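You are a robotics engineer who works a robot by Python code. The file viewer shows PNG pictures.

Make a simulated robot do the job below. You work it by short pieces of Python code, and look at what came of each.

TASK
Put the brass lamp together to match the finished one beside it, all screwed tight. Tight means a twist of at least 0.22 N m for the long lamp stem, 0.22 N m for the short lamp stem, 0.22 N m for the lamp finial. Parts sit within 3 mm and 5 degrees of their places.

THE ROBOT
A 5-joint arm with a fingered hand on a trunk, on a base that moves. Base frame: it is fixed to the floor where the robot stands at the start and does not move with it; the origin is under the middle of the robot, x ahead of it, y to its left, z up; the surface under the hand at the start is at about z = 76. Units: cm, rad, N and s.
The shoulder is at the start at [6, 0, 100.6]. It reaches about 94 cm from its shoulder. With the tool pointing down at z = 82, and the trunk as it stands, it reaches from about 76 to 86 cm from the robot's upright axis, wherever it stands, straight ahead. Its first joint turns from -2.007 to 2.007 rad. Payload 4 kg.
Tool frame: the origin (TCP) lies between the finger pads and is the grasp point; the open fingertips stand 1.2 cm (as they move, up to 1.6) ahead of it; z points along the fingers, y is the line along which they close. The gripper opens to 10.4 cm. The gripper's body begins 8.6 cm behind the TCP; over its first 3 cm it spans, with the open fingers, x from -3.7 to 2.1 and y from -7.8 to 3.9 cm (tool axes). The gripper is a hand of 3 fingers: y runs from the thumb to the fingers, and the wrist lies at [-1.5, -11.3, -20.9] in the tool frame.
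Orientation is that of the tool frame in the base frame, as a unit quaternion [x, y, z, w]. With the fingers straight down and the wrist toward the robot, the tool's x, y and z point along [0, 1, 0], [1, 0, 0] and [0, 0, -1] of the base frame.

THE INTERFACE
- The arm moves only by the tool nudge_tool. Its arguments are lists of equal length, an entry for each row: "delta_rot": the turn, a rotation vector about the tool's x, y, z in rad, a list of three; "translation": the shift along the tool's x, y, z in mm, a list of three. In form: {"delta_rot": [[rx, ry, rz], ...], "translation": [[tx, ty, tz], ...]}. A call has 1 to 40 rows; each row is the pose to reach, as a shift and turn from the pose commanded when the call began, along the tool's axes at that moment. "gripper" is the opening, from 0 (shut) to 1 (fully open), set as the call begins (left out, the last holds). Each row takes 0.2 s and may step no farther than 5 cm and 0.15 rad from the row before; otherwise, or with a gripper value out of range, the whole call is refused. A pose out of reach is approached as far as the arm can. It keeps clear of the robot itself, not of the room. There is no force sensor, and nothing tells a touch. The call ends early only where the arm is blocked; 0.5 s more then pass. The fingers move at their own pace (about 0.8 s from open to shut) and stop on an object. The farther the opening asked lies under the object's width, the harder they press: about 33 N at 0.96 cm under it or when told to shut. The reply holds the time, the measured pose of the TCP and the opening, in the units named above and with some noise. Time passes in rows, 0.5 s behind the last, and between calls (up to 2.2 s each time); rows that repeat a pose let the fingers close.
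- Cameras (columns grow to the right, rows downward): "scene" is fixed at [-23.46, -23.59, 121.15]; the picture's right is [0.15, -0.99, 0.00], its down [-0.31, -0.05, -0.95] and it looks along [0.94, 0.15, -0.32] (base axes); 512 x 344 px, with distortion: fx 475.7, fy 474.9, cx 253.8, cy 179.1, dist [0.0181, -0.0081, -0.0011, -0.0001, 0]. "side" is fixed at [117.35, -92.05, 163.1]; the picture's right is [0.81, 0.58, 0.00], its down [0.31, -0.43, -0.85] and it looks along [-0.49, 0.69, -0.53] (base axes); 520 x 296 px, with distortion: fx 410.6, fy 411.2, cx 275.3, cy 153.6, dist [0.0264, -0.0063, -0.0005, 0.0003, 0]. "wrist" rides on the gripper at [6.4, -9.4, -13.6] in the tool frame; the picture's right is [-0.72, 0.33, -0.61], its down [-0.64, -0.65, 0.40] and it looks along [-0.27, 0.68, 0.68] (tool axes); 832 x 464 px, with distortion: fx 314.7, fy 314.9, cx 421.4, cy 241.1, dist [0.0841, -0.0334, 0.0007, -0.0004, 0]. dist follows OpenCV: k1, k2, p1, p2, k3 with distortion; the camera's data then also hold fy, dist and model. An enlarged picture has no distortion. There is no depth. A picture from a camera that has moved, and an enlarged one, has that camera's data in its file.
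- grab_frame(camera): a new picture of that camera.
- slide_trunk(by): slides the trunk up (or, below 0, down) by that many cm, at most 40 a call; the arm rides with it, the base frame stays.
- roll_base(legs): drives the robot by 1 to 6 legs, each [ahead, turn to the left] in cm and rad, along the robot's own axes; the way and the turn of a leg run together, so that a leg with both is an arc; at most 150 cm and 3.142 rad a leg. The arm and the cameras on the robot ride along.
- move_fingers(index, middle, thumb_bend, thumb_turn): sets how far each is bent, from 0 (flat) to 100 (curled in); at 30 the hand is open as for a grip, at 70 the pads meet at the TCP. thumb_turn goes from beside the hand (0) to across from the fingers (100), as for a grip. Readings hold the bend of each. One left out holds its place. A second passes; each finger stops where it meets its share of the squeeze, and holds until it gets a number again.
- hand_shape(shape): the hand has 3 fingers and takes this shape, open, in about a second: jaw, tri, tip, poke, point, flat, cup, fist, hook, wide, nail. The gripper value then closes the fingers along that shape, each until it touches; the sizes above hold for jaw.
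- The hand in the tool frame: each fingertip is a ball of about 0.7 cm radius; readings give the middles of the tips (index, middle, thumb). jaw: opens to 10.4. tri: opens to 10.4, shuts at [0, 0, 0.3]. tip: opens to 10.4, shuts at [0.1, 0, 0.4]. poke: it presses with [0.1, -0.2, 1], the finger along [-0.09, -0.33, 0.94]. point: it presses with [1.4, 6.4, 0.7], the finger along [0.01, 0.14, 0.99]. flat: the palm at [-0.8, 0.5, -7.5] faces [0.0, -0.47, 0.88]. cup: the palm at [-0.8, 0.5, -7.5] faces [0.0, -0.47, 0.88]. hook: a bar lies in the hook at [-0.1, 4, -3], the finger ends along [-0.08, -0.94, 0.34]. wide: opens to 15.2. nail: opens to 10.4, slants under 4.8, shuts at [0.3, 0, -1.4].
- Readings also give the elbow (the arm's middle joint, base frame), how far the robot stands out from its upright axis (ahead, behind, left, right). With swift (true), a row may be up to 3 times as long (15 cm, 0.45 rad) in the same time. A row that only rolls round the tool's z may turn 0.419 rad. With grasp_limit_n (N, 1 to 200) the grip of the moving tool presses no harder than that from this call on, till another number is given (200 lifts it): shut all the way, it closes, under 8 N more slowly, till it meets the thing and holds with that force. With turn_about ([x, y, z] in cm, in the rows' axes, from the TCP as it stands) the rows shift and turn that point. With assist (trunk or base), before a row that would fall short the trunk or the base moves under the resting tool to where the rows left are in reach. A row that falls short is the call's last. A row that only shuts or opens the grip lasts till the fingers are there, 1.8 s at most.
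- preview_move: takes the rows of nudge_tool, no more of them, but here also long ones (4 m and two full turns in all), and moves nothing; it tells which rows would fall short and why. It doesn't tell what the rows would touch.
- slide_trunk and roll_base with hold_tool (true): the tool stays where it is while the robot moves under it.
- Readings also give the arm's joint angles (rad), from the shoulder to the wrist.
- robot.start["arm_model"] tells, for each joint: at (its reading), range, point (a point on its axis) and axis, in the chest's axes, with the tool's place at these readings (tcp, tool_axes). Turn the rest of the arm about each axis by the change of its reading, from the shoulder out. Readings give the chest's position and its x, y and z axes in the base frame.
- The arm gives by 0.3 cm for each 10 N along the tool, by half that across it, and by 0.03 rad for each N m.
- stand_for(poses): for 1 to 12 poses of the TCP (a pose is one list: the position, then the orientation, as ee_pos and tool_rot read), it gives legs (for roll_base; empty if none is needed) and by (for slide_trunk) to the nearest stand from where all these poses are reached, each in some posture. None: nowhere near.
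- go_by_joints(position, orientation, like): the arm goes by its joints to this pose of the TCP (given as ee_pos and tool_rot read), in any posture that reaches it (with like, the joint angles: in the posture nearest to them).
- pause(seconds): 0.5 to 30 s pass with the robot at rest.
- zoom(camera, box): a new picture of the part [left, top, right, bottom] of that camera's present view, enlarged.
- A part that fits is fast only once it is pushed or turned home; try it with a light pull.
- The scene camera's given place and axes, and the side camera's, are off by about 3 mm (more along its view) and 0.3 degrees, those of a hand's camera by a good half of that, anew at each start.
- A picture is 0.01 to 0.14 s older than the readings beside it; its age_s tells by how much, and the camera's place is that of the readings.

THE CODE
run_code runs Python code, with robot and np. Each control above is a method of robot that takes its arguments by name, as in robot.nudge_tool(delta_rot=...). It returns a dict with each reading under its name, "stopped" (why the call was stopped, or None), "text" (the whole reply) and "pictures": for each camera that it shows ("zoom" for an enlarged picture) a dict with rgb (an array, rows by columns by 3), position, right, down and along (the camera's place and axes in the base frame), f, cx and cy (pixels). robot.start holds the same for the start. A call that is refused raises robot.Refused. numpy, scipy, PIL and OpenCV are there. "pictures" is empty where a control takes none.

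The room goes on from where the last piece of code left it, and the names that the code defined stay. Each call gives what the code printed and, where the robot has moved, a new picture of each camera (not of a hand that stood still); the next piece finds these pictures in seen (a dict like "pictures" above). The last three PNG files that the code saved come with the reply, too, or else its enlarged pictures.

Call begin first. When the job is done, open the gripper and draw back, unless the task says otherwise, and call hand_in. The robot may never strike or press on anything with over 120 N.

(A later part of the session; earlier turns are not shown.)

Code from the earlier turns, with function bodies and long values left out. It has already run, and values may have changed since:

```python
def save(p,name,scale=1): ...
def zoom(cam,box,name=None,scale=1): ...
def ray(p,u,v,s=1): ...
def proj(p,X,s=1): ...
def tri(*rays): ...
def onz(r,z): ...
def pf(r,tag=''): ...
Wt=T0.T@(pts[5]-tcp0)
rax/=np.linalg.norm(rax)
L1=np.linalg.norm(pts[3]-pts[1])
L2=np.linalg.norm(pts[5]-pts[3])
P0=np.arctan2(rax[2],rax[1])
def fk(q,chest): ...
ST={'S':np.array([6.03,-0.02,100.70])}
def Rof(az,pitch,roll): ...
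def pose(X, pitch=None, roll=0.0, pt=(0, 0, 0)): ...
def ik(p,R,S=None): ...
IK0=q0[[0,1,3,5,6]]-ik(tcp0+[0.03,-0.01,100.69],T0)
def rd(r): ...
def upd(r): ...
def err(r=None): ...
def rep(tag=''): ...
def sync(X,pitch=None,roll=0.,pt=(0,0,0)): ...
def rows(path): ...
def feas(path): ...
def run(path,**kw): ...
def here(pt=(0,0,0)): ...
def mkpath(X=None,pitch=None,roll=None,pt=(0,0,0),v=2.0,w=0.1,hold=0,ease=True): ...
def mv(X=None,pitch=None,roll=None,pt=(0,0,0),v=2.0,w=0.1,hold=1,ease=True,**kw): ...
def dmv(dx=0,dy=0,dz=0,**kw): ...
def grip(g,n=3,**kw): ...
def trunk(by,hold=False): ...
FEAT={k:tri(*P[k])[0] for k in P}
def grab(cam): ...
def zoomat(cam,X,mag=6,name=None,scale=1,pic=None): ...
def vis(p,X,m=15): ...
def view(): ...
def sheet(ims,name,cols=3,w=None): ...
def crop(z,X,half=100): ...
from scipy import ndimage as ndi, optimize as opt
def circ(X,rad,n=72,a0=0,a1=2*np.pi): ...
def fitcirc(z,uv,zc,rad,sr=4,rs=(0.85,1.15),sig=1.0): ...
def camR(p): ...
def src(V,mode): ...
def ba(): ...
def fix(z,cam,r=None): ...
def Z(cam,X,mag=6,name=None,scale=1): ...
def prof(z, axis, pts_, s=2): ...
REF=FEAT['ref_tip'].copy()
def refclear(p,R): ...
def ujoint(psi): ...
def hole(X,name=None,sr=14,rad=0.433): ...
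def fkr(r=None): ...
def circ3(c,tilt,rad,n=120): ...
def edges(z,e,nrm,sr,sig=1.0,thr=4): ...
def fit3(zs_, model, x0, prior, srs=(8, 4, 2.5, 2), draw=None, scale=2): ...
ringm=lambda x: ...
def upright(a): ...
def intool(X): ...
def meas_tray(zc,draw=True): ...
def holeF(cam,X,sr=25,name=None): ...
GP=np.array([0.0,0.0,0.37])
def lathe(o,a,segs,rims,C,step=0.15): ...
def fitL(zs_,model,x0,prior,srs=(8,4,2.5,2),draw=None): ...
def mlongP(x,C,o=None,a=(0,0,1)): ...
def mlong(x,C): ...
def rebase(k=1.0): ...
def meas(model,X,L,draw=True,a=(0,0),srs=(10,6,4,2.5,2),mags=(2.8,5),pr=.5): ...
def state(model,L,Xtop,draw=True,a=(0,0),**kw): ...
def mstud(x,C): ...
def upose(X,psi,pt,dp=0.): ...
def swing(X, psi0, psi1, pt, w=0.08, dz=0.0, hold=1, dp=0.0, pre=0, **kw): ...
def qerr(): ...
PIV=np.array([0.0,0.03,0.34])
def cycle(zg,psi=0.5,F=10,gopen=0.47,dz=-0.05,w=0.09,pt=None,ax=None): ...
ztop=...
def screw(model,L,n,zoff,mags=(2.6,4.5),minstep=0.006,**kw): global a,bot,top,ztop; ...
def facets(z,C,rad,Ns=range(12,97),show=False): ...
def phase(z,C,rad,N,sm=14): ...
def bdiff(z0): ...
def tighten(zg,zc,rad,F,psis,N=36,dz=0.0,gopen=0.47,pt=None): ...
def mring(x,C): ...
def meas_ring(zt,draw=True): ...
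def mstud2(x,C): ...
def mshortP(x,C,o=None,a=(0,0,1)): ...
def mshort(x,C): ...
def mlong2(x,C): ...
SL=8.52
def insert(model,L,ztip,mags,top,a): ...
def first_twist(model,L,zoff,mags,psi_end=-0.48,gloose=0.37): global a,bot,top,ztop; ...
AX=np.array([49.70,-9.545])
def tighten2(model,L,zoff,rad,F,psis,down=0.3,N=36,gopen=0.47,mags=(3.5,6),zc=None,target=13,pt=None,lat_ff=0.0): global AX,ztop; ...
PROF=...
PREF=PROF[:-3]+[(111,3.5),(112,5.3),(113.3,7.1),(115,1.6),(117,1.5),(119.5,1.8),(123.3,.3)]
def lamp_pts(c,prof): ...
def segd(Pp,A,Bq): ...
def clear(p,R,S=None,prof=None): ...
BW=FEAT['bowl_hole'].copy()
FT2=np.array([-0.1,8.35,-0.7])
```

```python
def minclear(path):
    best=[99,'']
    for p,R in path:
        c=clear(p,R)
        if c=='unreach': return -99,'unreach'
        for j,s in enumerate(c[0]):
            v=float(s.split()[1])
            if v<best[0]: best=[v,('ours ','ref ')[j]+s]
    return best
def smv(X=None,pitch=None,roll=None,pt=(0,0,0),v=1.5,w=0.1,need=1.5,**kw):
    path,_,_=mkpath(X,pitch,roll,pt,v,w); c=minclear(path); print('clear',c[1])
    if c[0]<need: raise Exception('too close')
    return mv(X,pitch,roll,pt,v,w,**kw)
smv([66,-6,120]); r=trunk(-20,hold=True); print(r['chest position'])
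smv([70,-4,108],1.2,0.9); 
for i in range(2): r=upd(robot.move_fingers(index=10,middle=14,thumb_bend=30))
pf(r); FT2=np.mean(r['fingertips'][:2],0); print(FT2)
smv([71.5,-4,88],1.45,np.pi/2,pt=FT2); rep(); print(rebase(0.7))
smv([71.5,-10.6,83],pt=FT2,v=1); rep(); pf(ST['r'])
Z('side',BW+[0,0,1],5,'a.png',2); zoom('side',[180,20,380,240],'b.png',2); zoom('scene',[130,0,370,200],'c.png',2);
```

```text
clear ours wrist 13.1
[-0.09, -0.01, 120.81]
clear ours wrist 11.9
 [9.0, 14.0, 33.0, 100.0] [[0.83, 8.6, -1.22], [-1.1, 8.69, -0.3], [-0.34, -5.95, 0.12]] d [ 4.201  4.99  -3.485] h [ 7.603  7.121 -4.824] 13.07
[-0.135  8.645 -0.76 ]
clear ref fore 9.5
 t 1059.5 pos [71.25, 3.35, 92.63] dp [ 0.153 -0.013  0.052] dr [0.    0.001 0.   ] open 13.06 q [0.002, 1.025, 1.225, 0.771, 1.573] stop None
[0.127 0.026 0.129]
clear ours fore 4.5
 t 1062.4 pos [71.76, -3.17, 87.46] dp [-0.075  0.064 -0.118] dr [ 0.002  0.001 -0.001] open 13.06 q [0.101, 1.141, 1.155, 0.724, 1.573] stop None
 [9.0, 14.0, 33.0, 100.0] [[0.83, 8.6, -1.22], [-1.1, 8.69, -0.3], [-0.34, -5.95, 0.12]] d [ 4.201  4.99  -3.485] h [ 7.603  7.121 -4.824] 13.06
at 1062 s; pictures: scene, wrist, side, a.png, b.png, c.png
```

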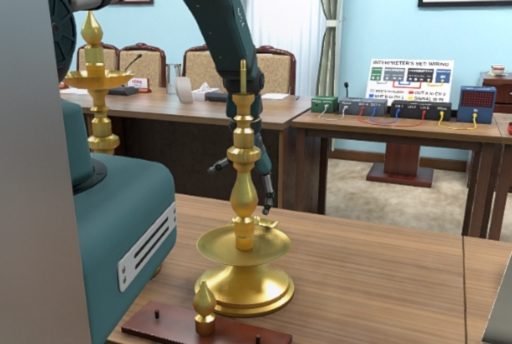

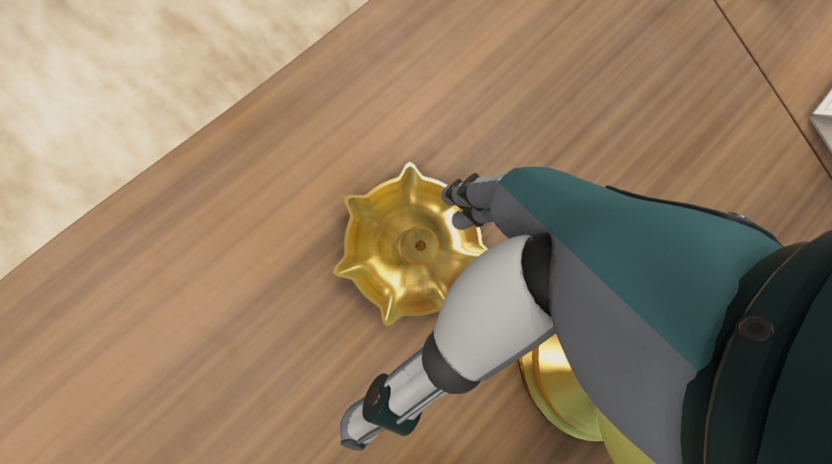

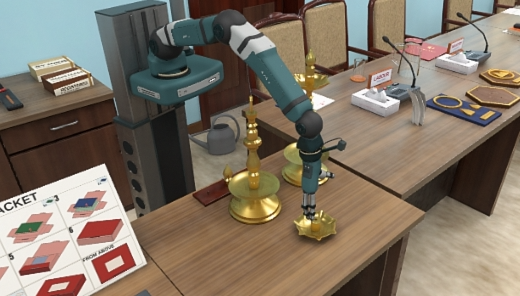

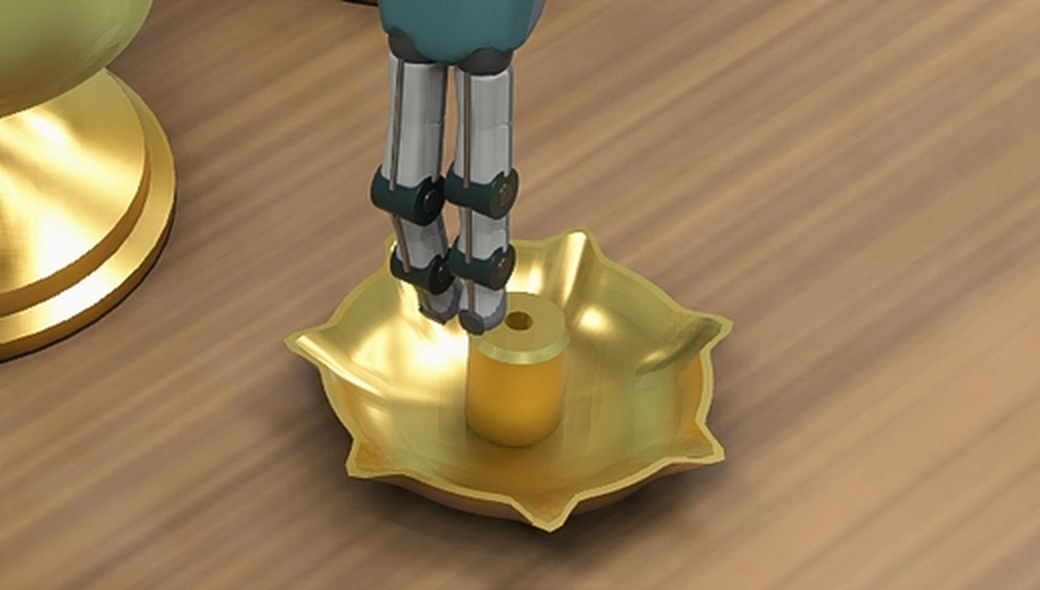

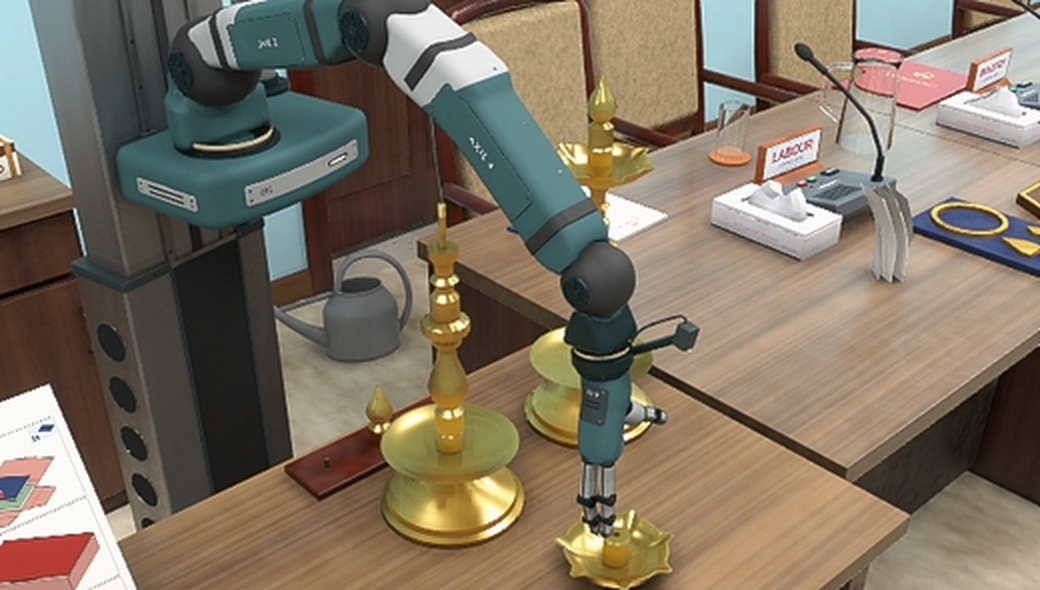

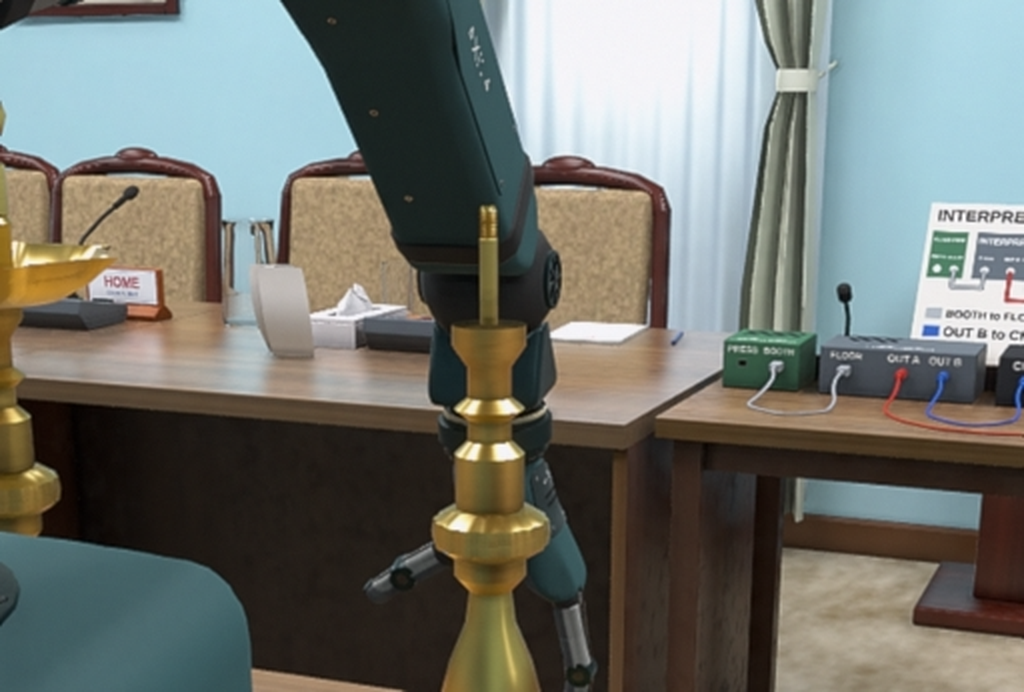

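```python
smv([71.5,-9.95,81],pt=FT2,v=0.8); smv([71.5,-9.85,78.4],pt=FT2,v=0.5)
for k in range(4):
    d=np.array([0.06,1,0]); d/=np.linalg.norm(d)
    tgt=BW-d*2.0+d*2.1; tgt[2]=78.4
    smv(tgt,pt=FT2,v=0.4)
    try:
        h=hole(BW+d*2.1,'a.png',sr=45); BW=h[0]; print(BW,round(h[2],1),BW-here(FT2))
    except Exception as e: print(e); break
    if h[2]<3.5 or abs((BW-here(FT2))[0])>0.9: break
Z('side',BW+[0,0,1],5,'b.png',2);
```

```text
clear ours fore 3.8
clear ours fore 2.8
clear ours fore 2.8
[72.186 -5.466 79.889] 4.3 [0.616 1.601 1.489]
clear ours fore 4.4
[72.601 -3.525 79.889] 4.6 [0.409 1.842 1.489]
clear ours fore 5.5
[73.216 -1.902 79.889] 5.0 [0.609 1.523 1.489]
clear ref fore 4.8
[73.547  0.012 79.889] 3.8 [0.325 1.814 1.489]
at 1075 s; pictures: scene, wrist, side, a.png, b.png
```

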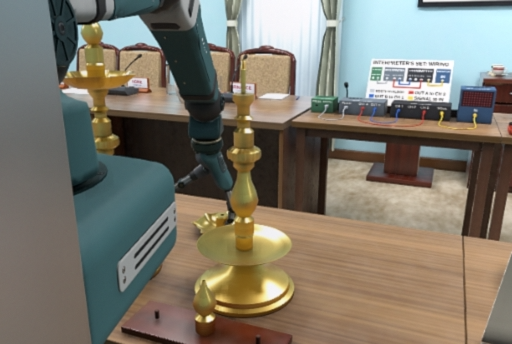

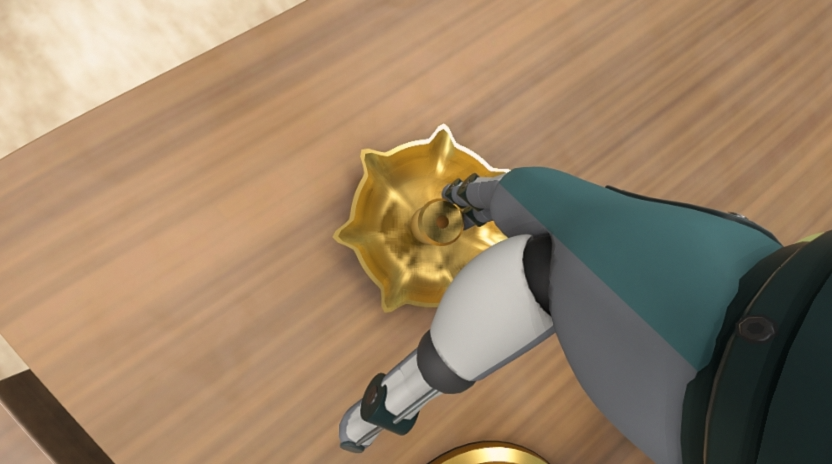

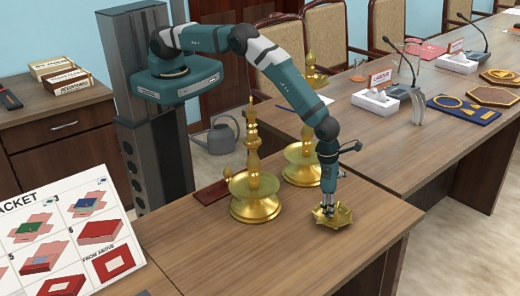

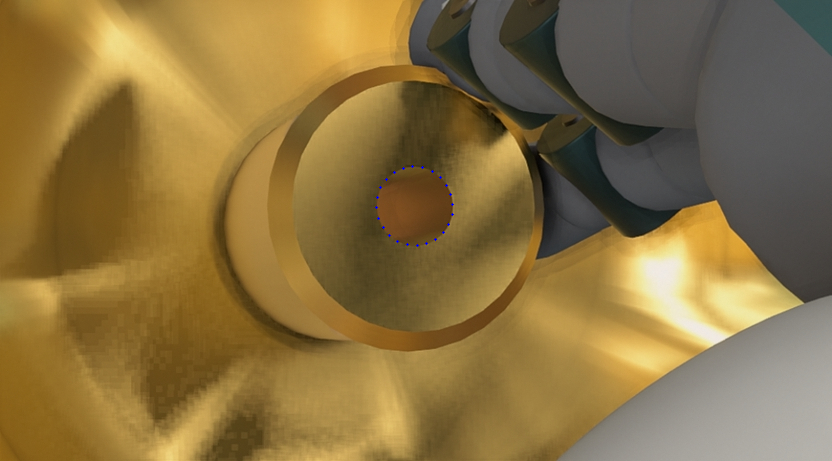

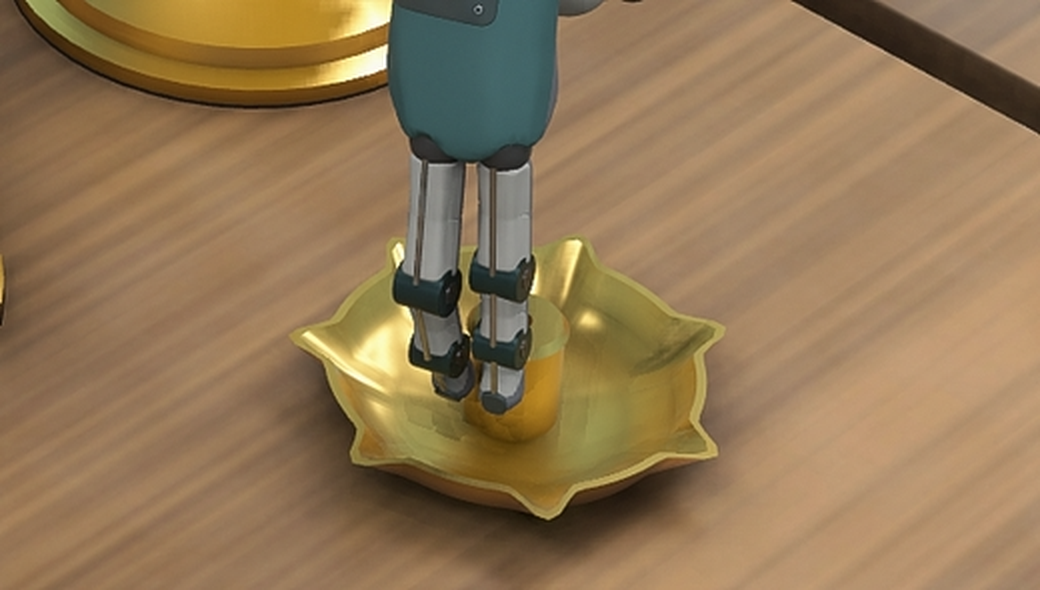

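```python
tgt=BW+[-0.3,-0.3,0]; tgt[2]=78.4; smv(tgt,pt=FT2,v=0.4); h=hole(BW+[0.2,1.5,0],sr=45); BW=h[0]; print(BW,h[2])
smv(here(FT2)+[0,-0.9,0],pt=FT2,v=0.4,hold=0); smv(here(FT2)+[0,0,5],pt=FT2,v=0.8,hold=0); smv([73,-4,88],pt=FT2)
upd(robot.hand_shape(shape='tri')); grip(0.5,3)
smv([74,0.5,91],P0,0); smv([*BW[:2],83],pt=GP,v=1,hold=2); print(rebase(0.7)); rep()
h=hole(BW,'a.png',sr=30); print(h[:3]); BW=h[0]
Z('side',BW+[0,0,1],5,'b.png',2);
```

```text
clear ref fore 3.7
[73.858  1.631 79.889] 2.8883733699683156
clear ref fore 3.8
clear ref fore 4.4
clear ref fore 6.3
clear ours fore 7.0
clear ref fore 5.6
[ 0.065  0.021 -0.003]
 t 1094.0 pos [73.91, 1.7, 83.34] dp [ 0.006  0.054 -0.028] dr [ 0.003 -0.003 -0.002] open 5.23 q [-0.002, 1.166, 1.349, -0.024, 0.005] stop None
(array([73.93 ,  1.575, 79.889]), np.float64(0.4368961875342544), np.float64(9.03350377618163))
at 1094 s; pictures: scene, wrist, side, a.png, b.png
```

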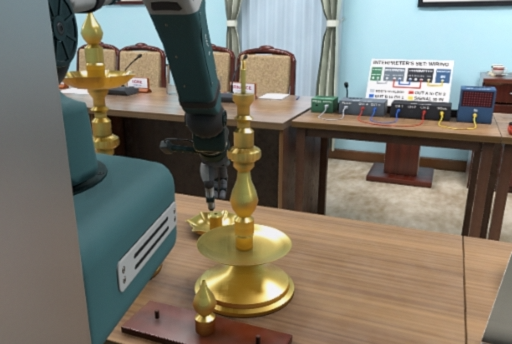

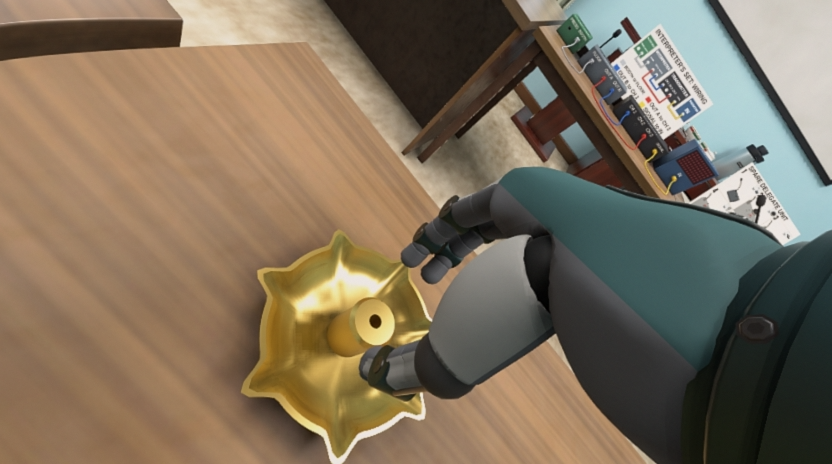

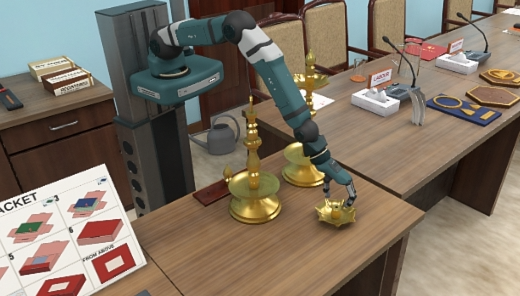

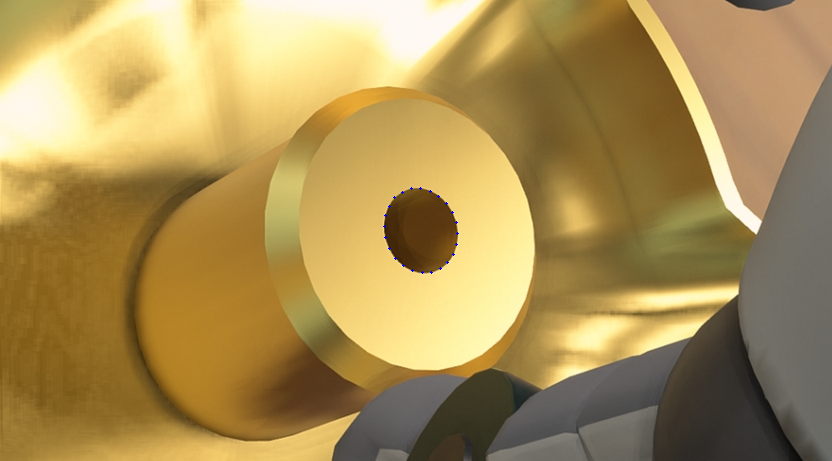

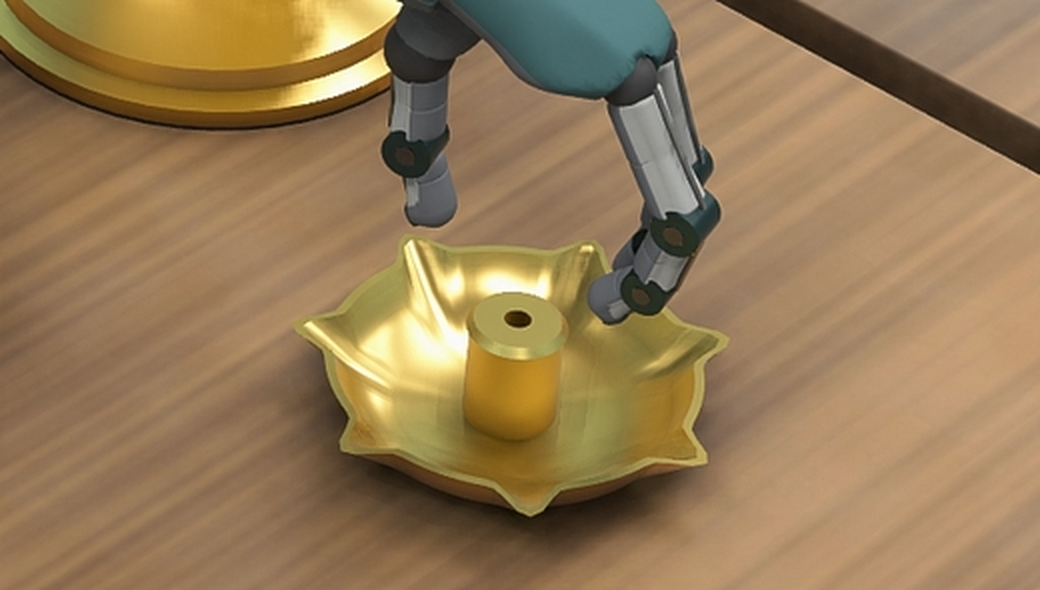

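```python
zd=Z('side',np.array([73.858,1.631,80.889]),5); zw=Z('wrist',BW-[0,0,2],2)
tips=[(294,329),(406,237),(595,241),(728,335),(707,464),(531,516),(340,448)]
def f(x): return [np.linalg.norm(onz(ray(zd,u,v,2),x[0])[:2]-BW[:2])-x[1] for u,v in tips]
o=opt.least_squares(f,[78.2,7]); zr,rt=o.x; ang=np.array([np.arctan2(*(onz(ray(zd,u,v,2),zr)[:2]-BW[:2])[::-1]) for u,v in tips]); ph0=np.angle(np.exp(7j*ang).sum())/7; print(o.x,np.degrees(ph0))
def mbowlP(x,C,o,a,ph):
    R0,z0,Rt,zt,wd=x[:5]
    a=np.array(a,float);a/=np.linalg.norm(a); e1=np.cross([0,1,0],a);e1/=np.linalg.norm(e1);e2=np.cross(a,e1)
    Pn=[];Tn=[]; E=lambda th: np.cos(th)[...,None]*e1+np.sin(th)[...,None]*e2
    for k in range(7):
        t0=ph+2*np.pi*k/7; th=t0+np.linspace(wd+0.05,2*np.pi/7-wd-0.05,8); e=E(th); Pn.append(o+R0*e+z0*a); Tn.append(np.cross(a,e))
        for s in (1,-1):
            A=o+R0*E(np.array(t0+s*wd))+z0*a; Bq=o+Rt*E(np.array(t0))+zt*a; t=np.linspace(.25,.75,4)[:,None]; Pn.append(A+(Bq-A)*t); Tn.append(np.tile(Bq-A,(4,1)))
    p2,t2=lathe(o,a,[(1.47,-2.9,1.47,-0.6,6)],[(0.433,0,np.pi,16),(1.33,0,np.pi,24)],C)
    return np.vstack(Pn+[p2]),np.vstack(Tn+[t2])
XB,m,n=fitL([zd,zw],lambda x,C:mbowlP(x,C,x[5:8],[0,0,1],x[8]),[6.0,zr-BW[2],7.15,zr-BW[2],0.16,*BW,ph0],[.3,.3,.3,.3,.05,.1,.1,.1,.05],srs=(8,5,3,2),draw=['a.png','b.png']); print(XB,m,n)
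def mbowl(x,C): return mbowlP(XB,C,np.array(x[:3]),[x[3],x[4],1],x[5])
BW=np.array([73.91,1.58,79.89])
smv([*BW[:2],79.0],pt=GP,v=0.6,hold=2); print(rebase(0.6)); mv([*BW[:2],78.75],pt=GP,v=0.2,hold=2)
grip(0.36,3); r=grip(0.0,8,grasp_limit_n=22); pf(r); dmv(dz=1.5,v=0.4); print(hole(BW+[0,0,1.5],sr=25)[:3]); Z('side',BW+[0,0,1],5,'c.png',2);
```

```text
[78.145  7.16 ] -5.820276421355164
[ 6.005 -1.8    7.45  -1.815  0.178 73.905  1.599 79.934 -0.109] 0.2462180546953047 272
clear ours fore 5.1
[-0.075  0.072 -0.063]
 [62.0, 64.0, 61.0, 100.0] [[0.91, 1.65, 0.53], [-0.91, 1.47, 0.42], [-0.01, -2.02, 0.34]] d [ 1.416  1.22  -0.944] h [ 0.999  0.921 -1.818] 1.85
(array([73.819,  1.685, 81.39 ]), np.float64(0.43507716995214346), np.float64(7.731819623712706))
at 1103 s; pictures: scene, wrist, side, a.png, b.png, c.png
```

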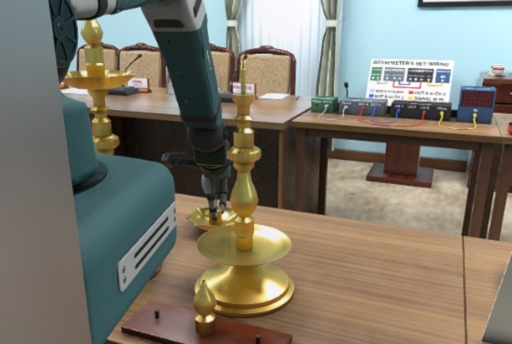

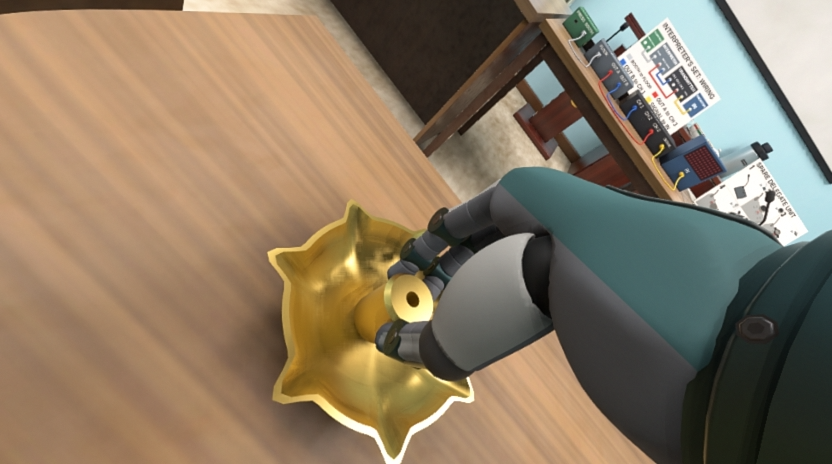

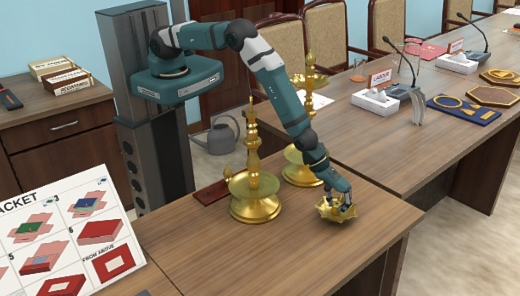

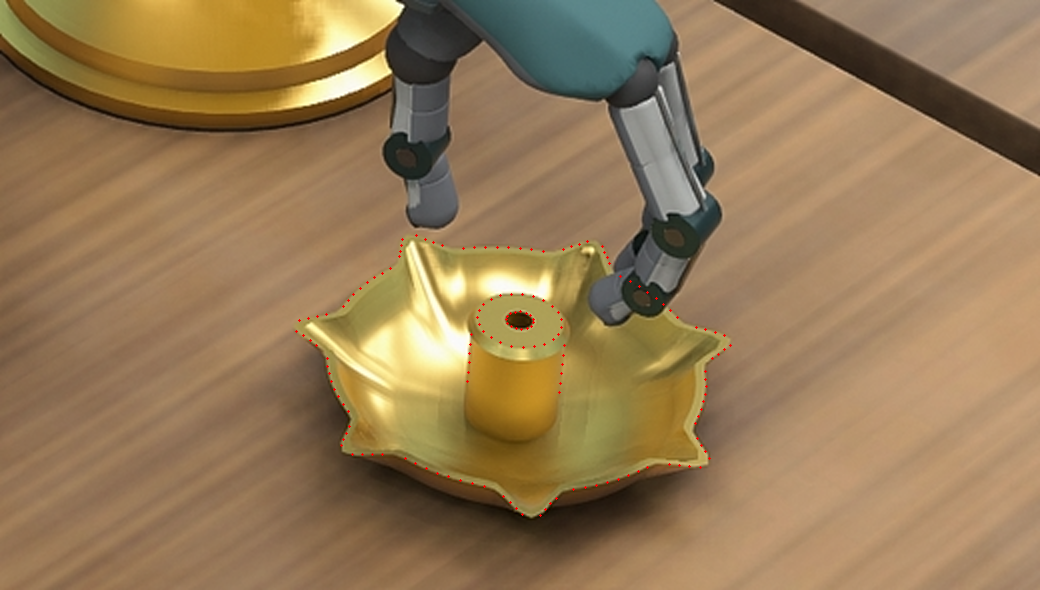

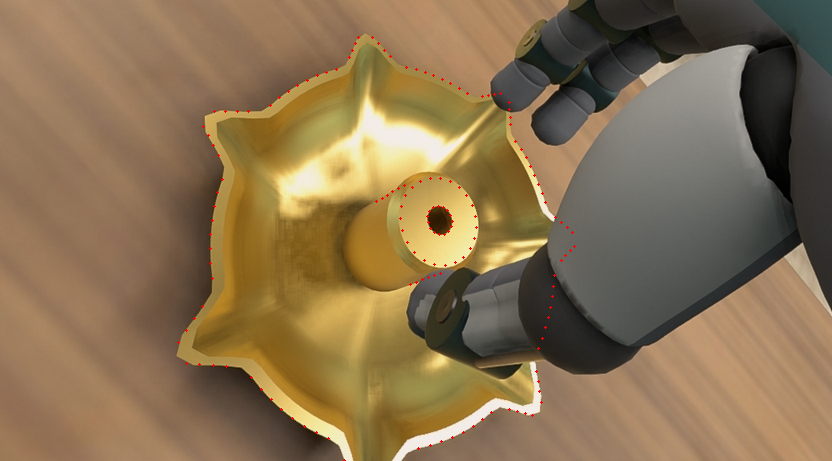

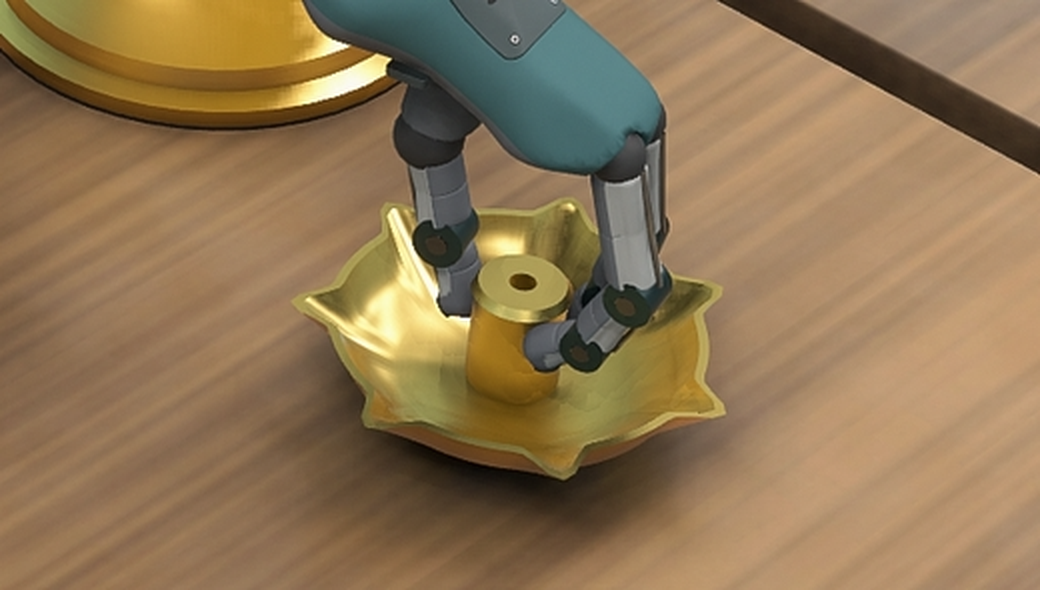

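```python
smv([74.5,0.5,92],pt=GP,hold=0); smv([73,-4,108],pt=GP,hold=0); smv([68,-7,121.5],pt=GP,hold=0); smv([*AX,121],pt=GP,v=1.2,hold=3); rep(); pf(ST['r'])
def meas_bowl(zt,ph,draw=True,a=(0,0),srs=(10,6,4,2.5,2)):
    h=hole(np.array([*AX,zt]),sr=25)
    zs=Z('scene',[*AX,zt-3],4); zd=Z('side',[*AX,zt-3],5); zw=Z('wrist',[*AX,zt-2],2)
    x,m,n=fitL([zs,zd,zw],mbowl,[*h[0],*a,ph],[.3,.3,.3,.05,.05,.1],srs=srs,draw=['a.png','b.png','c.png'] if draw else None)
    a=np.array([x[3],x[4],1]); bot=x[:3]-3.95*a; print('hole',h[0],'fit',x,round(m,2),'bot',bot,'off',bot[:2]-AX); return x,bot,a
xb_,bot,a=meas_bowl(122.14,-0.109+0.12-0.245)
x,m=meas(mshort,[*AX,110.65],2,False,srs=(5,3,2),mags=(3.5,6)); print(x,m,x[:2]+5.1*x[3:5])
```

```text
clear ours fore 5.4
clear ref cam 5.5
clear ref cam 11.6
clear ours wrist 14.9
 t 1118.4 pos [49.59, -9.49, 121.27] dp [-0.11   0.055 -0.1  ] dr [-0.003  0.     0.   ] open 1.54 q [0.25, -0.112, 2.154, 0.45, -0.002] stop None
 [62.0, 64.0, 62.0, 100.0] [[0.86, 1.64, 0.48], [-0.79, 1.47, 0.48], [-0.11, -1.91, 0.28]] d [ 1.37   1.268 -0.926] h [ 1.021  0.885 -1.694] 1.54
hole [ 49.605  -9.275 122.14 ] fit [ 49.675  -9.368 122.063   0.022  -0.047  -0.229] 0.61 bot [ 49.586  -9.18  118.113] off [-0.114  0.365]
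[ 49.67   -9.535 110.654  -0.002  -0.005] 0.22 [49.658 -9.56 ]
at 1118 s; pictures: scene, wrist, side, a.png, b.png, c.png
```

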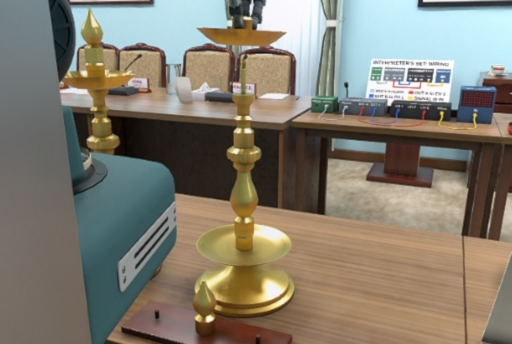

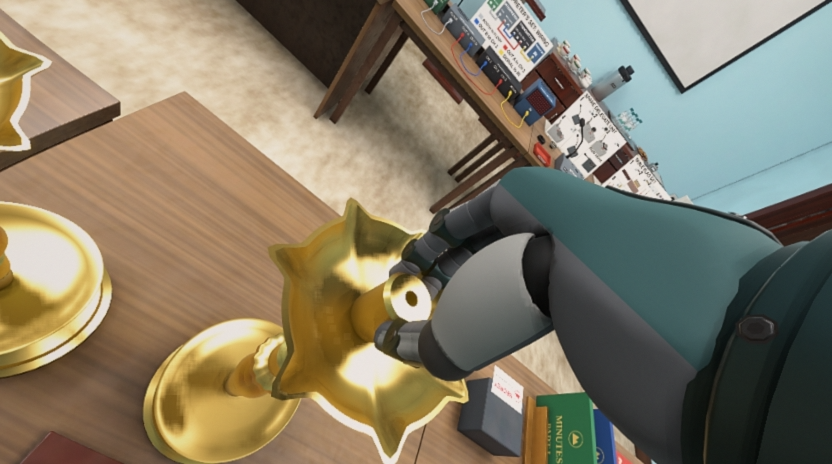

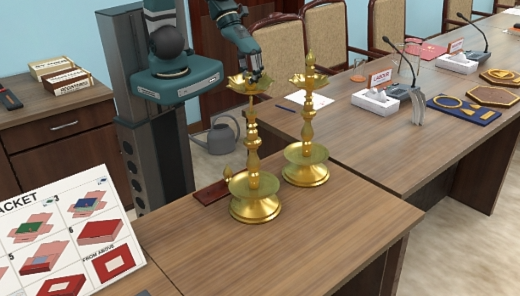

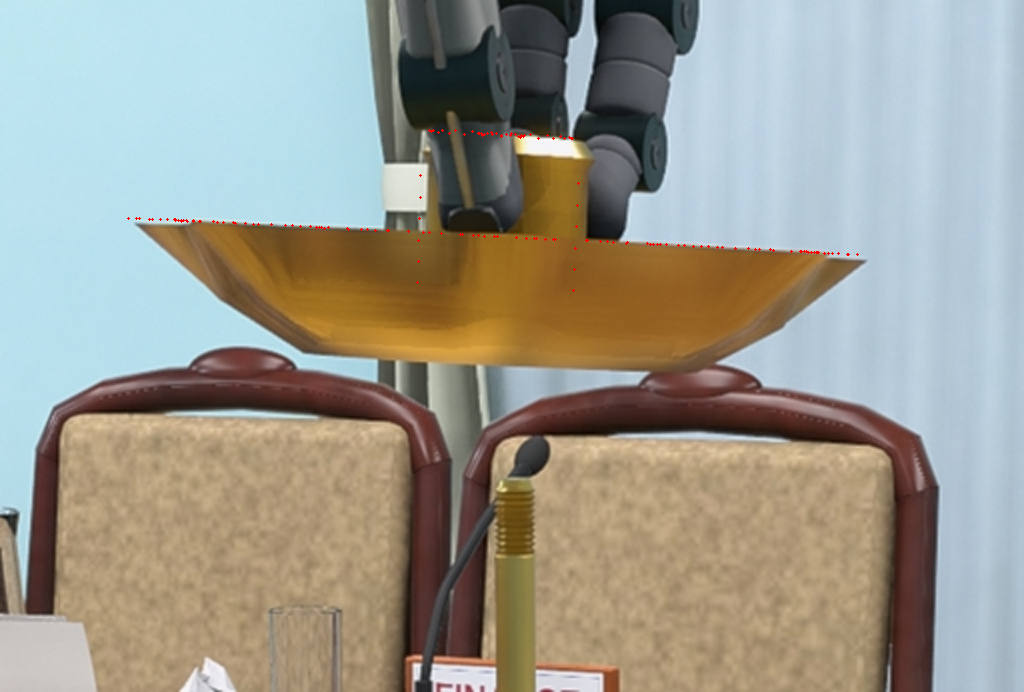

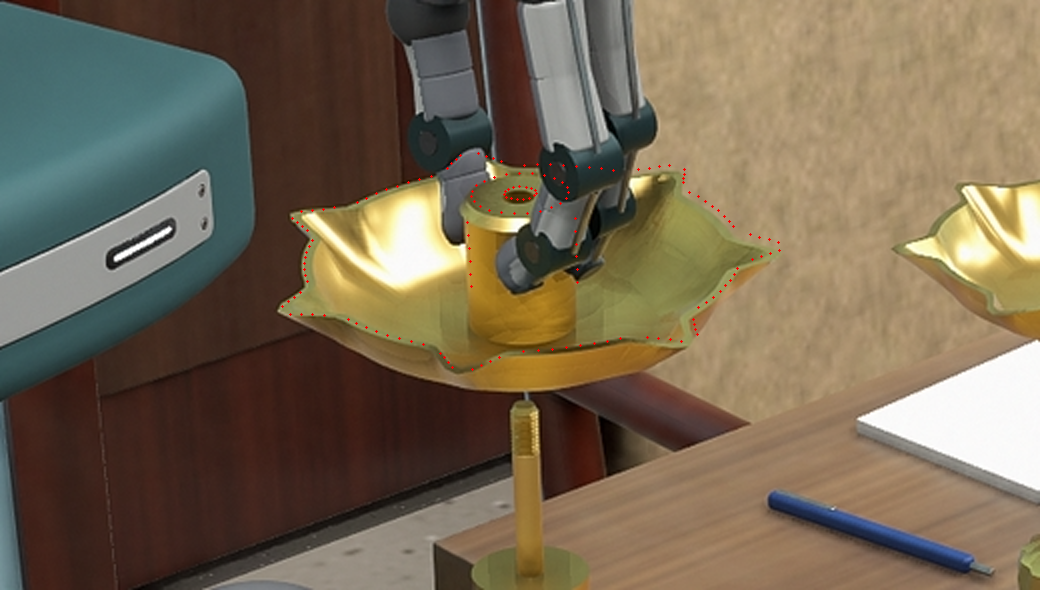

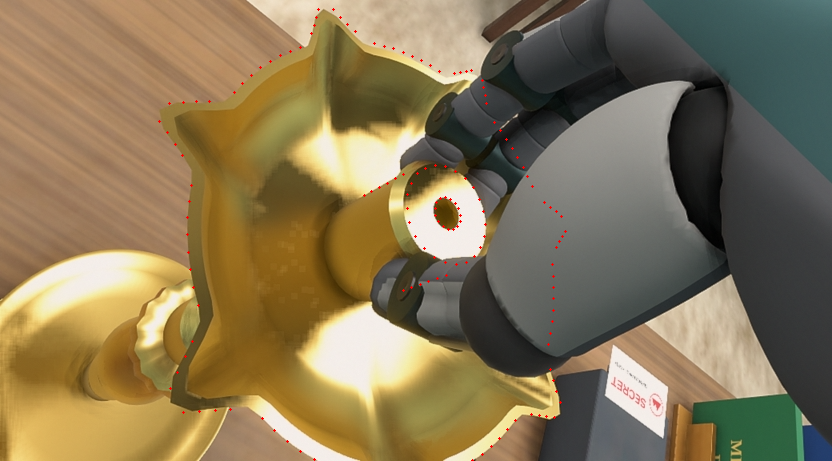

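```python
SC=fix(grab('scene'),'scene')['position']; SD=fix(grab('side'),'side')['position']
def mbowl2(x,C,U=None):
    U=x[9:12] if U is None else U
    o=np.array(x[:3]); a=[x[3],x[4],1]
    if np.linalg.norm(C-SC)<1:
        an=np.array(a)/np.linalg.norm(a)
        p1,t1=lathe(o,a,[(U[0]+.15*(U[1]-U[0]),-3.95+.15*.8,U[1],-3.15,12),(1.47,-1.6,1.47,-0.5,4)],[(U[0],-3.95,1.0,14),(6.0,-1.8,1.3,20),(1.57,-0.3,1.3,10)],C)
        return p1,t1
    if np.linalg.norm(C-SD)<1: return mbowlP(XB,C,o,a,x[5])
    return mbowlP(XB,C,o+x[6:9],a,x[5])
def pics_bowl(zt): return [Z('scene',[*AX,zt-3.5],4),Z('side',[*AX,zt-3],5),Z('wrist',[*AX,zt-2],2)]
pb=pics_bowl(122.1)
xb_,m,n=fitL(pb,mbowl2,[49.62,-9.5,122.0,0.02,-0.047,-0.229,0,0.2,0.1,3.8,5.0,0],[.3,.3,.3,.05,.05,.1,.3,.3,.3,.5,.5,1],srs=(8,5,3,2),draw=['a.png','b.png','c.png']); print(xb_,m,n)
UB=xb_[9:12].copy()
def mtip(x,C): return lathe(x[:3],[-0.001,-0.004,1],[(0.365,-3.8,0.365,-1.6,14),(0.375,-1.3,0.375,-0.3,6)],[(0.3,0,np.pi,10)],C)
print(fitL([Z('scene',[*AX,114],6),Z('side',[*AX,114],6)],mtip,[49.67,-9.56,115.8],[.2,.2,.2],srs=(4,2.5,2)))
```

```text
[ 49.708  -9.513 122.003   0.035  -0.043  -0.235   0.001   0.131  -0.036   3.836   5.263   0.   ] 0.23080904474316338 330
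(array([ 49.66 ,  -9.546, 115.863]), np.float64(0.2538404358948739), 97)
at 1118 s; pictures: a.png, b.png, c.png
```

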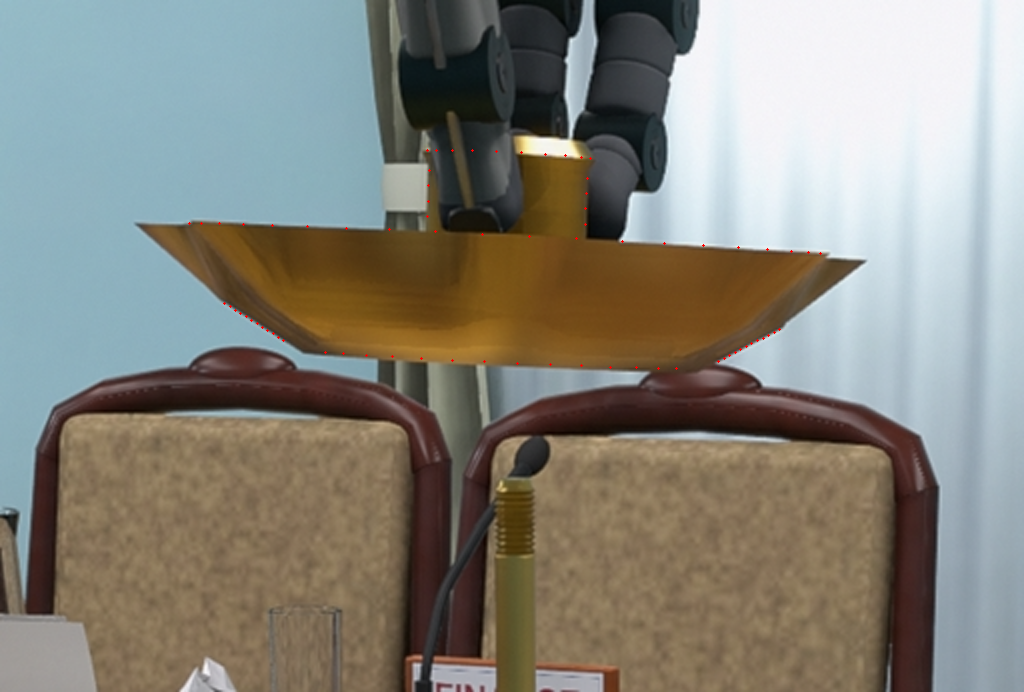

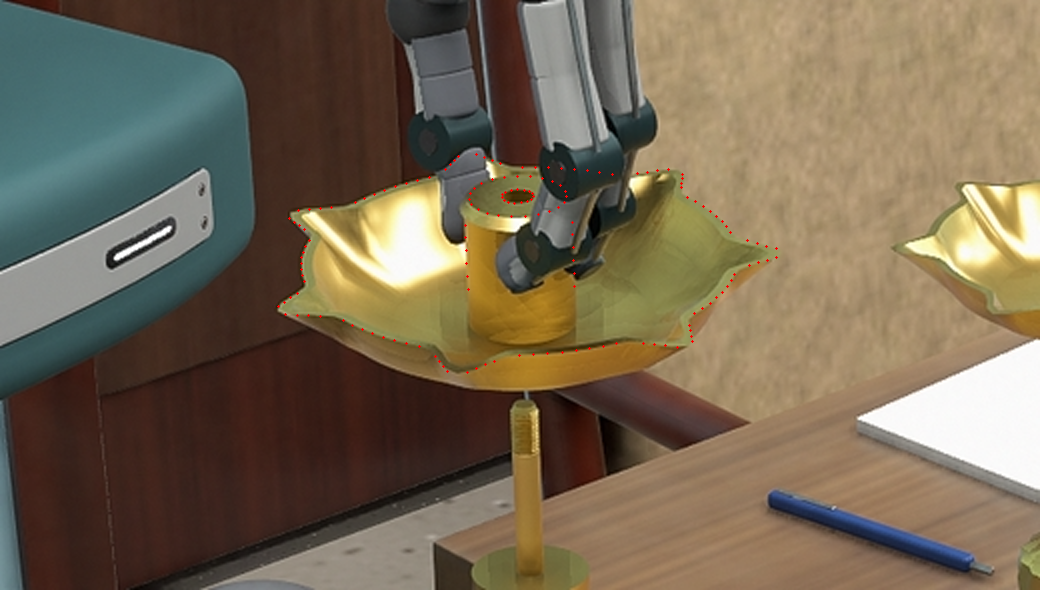

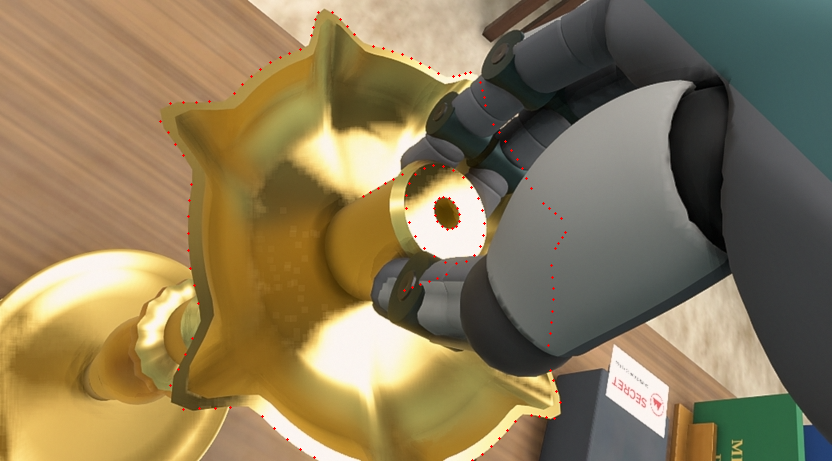

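```python
AX=np.array([49.662,-9.548])
def meas_bowl(zt,draw=False,a=(0,0),srs=(8,5,3,2)):
    global xb_
    x,m,n=fitL(pics_bowl(zt),lambda x,C:mbowl2(x,C,UB),[*AX,zt,*a,*xb_[5:9]],[.3,.3,.3,.05,.05,.1,.3,.3,.3],srs=srs,draw=['a.png','b.png','c.png'] if draw else None)
    xb_=x; a=np.array([x[3],x[4],1]); bot=x[:3]-3.95*a; print('fit',x,round(m,2),'bot',bot,'off',bot[:2]-AX); return bot,a
a=np.array([xb_[3],xb_[4],1]); bot=xb_[:3]-3.95*a
pi_,ro=upright(a); PT=intool(bot); xb_[5]+=0.055
mv([*AX,116.4],pi_,ro,pt=PT,v=0.3,hold=3)
bot,a=meas_bowl(116.4+3.95,srs=(12,8,5,3,2))
if np.linalg.norm(a[:2])>0.01:
    pi_,ro=upright(a); PT=intool(bot); mv([*AX,116.3],pi_,ro,pt=PT,v=0.3,hold=3); bot,a=meas_bowl(116.3+3.95)
off=np.zeros(2)
for it in range(3):
    e=bot[:2]-AX
    if np.linalg.norm(e)<0.06: break
    off+=0.6*e; mv([*(AX-off),116.2],pt=PT,v=0.2,hold=3); bot,a=meas_bowl(116.2+3.95)
off+=0.4*(bot[:2]-AX); z0=bot[2]-here(PT)[2]
for zt in (115.8,115.5,115.1,114.4,113.5,112.5,111.5,110.8):
    mv([*(AX-off),zt-z0],pt=PT,v=0.25,hold=2); bot,a=meas_bowl(zt+3.95,draw=True)
    if bot[2]-zt>0.18: print('lag'); break
    e=bot[:2]-AX
rep()
```

```text
fit [ 49.722  -9.531 120.407  -0.005   0.023  -0.231   0.031   0.131  -0.01 ] 0.25 bot [ 49.74   -9.621 116.457] off [ 0.078 -0.073]
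fit [ 49.644  -9.523 120.344   0.001   0.004  -0.258  -0.022   0.166  -0.085] 0.24 bot [ 49.639  -9.537 116.394] off [-0.023  0.011]
fit [ 49.666  -9.554 119.676   0.001   0.004  -0.259   0.003   0.142  -0.058] 0.26 bot [ 49.661  -9.572 115.726] off [-0.001 -0.024]
fit [ 49.668  -9.548 119.335  -0.002  -0.012  -0.266   0.017   0.122  -0.047] 0.25 bot [ 49.678  -9.502 115.385] off [0.016 0.046]
fit [ 49.591  -9.508 118.932  -0.011   0.007  -0.263  -0.019   0.128  -0.042] 0.25 bot [ 49.634  -9.537 114.982] off [-0.028  0.011]
fit [ 49.577  -9.629 118.286  -0.013  -0.018  -0.252  -0.018   0.142  -0.043] 0.25 bot [ 49.627  -9.557 114.336] off [-0.035 -0.009]
fit [ 49.605  -9.584 117.364  -0.009   0.004  -0.246  -0.029   0.127   0.   ] 0.25 bot [ 49.641  -9.601 113.414] off [-0.021 -0.053]
fit [ 49.644  -9.564 116.383  -0.003   0.014  -0.24   -0.023   0.15   -0.108] 0.26 bot [ 49.656  -9.619 112.433] off [-0.006 -0.071]
fit [ 49.611  -9.575 115.348  -0.002   0.003  -0.24   -0.047   0.133  -0.095] 0.27 bot [ 49.619  -9.585 111.398] off [-0.043 -0.037]
fit [ 49.611  -9.541 114.656  -0.002  -0.001  -0.232  -0.013   0.156  -0.031] 0.28 bot [ 49.618  -9.539 110.706] off [-0.044  0.009]
 t 1133.7 pos [49.63, -9.64, 113.96] dp [ 0.007 -0.03  -0.014] dr [0.    0.001 0.   ] open 1.55 q [0.25, -0.016, 2.297, 0.18, -0.019] stop None
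at 1134 s; pictures: scene, wrist, side, a.png, b.png, c.png
```

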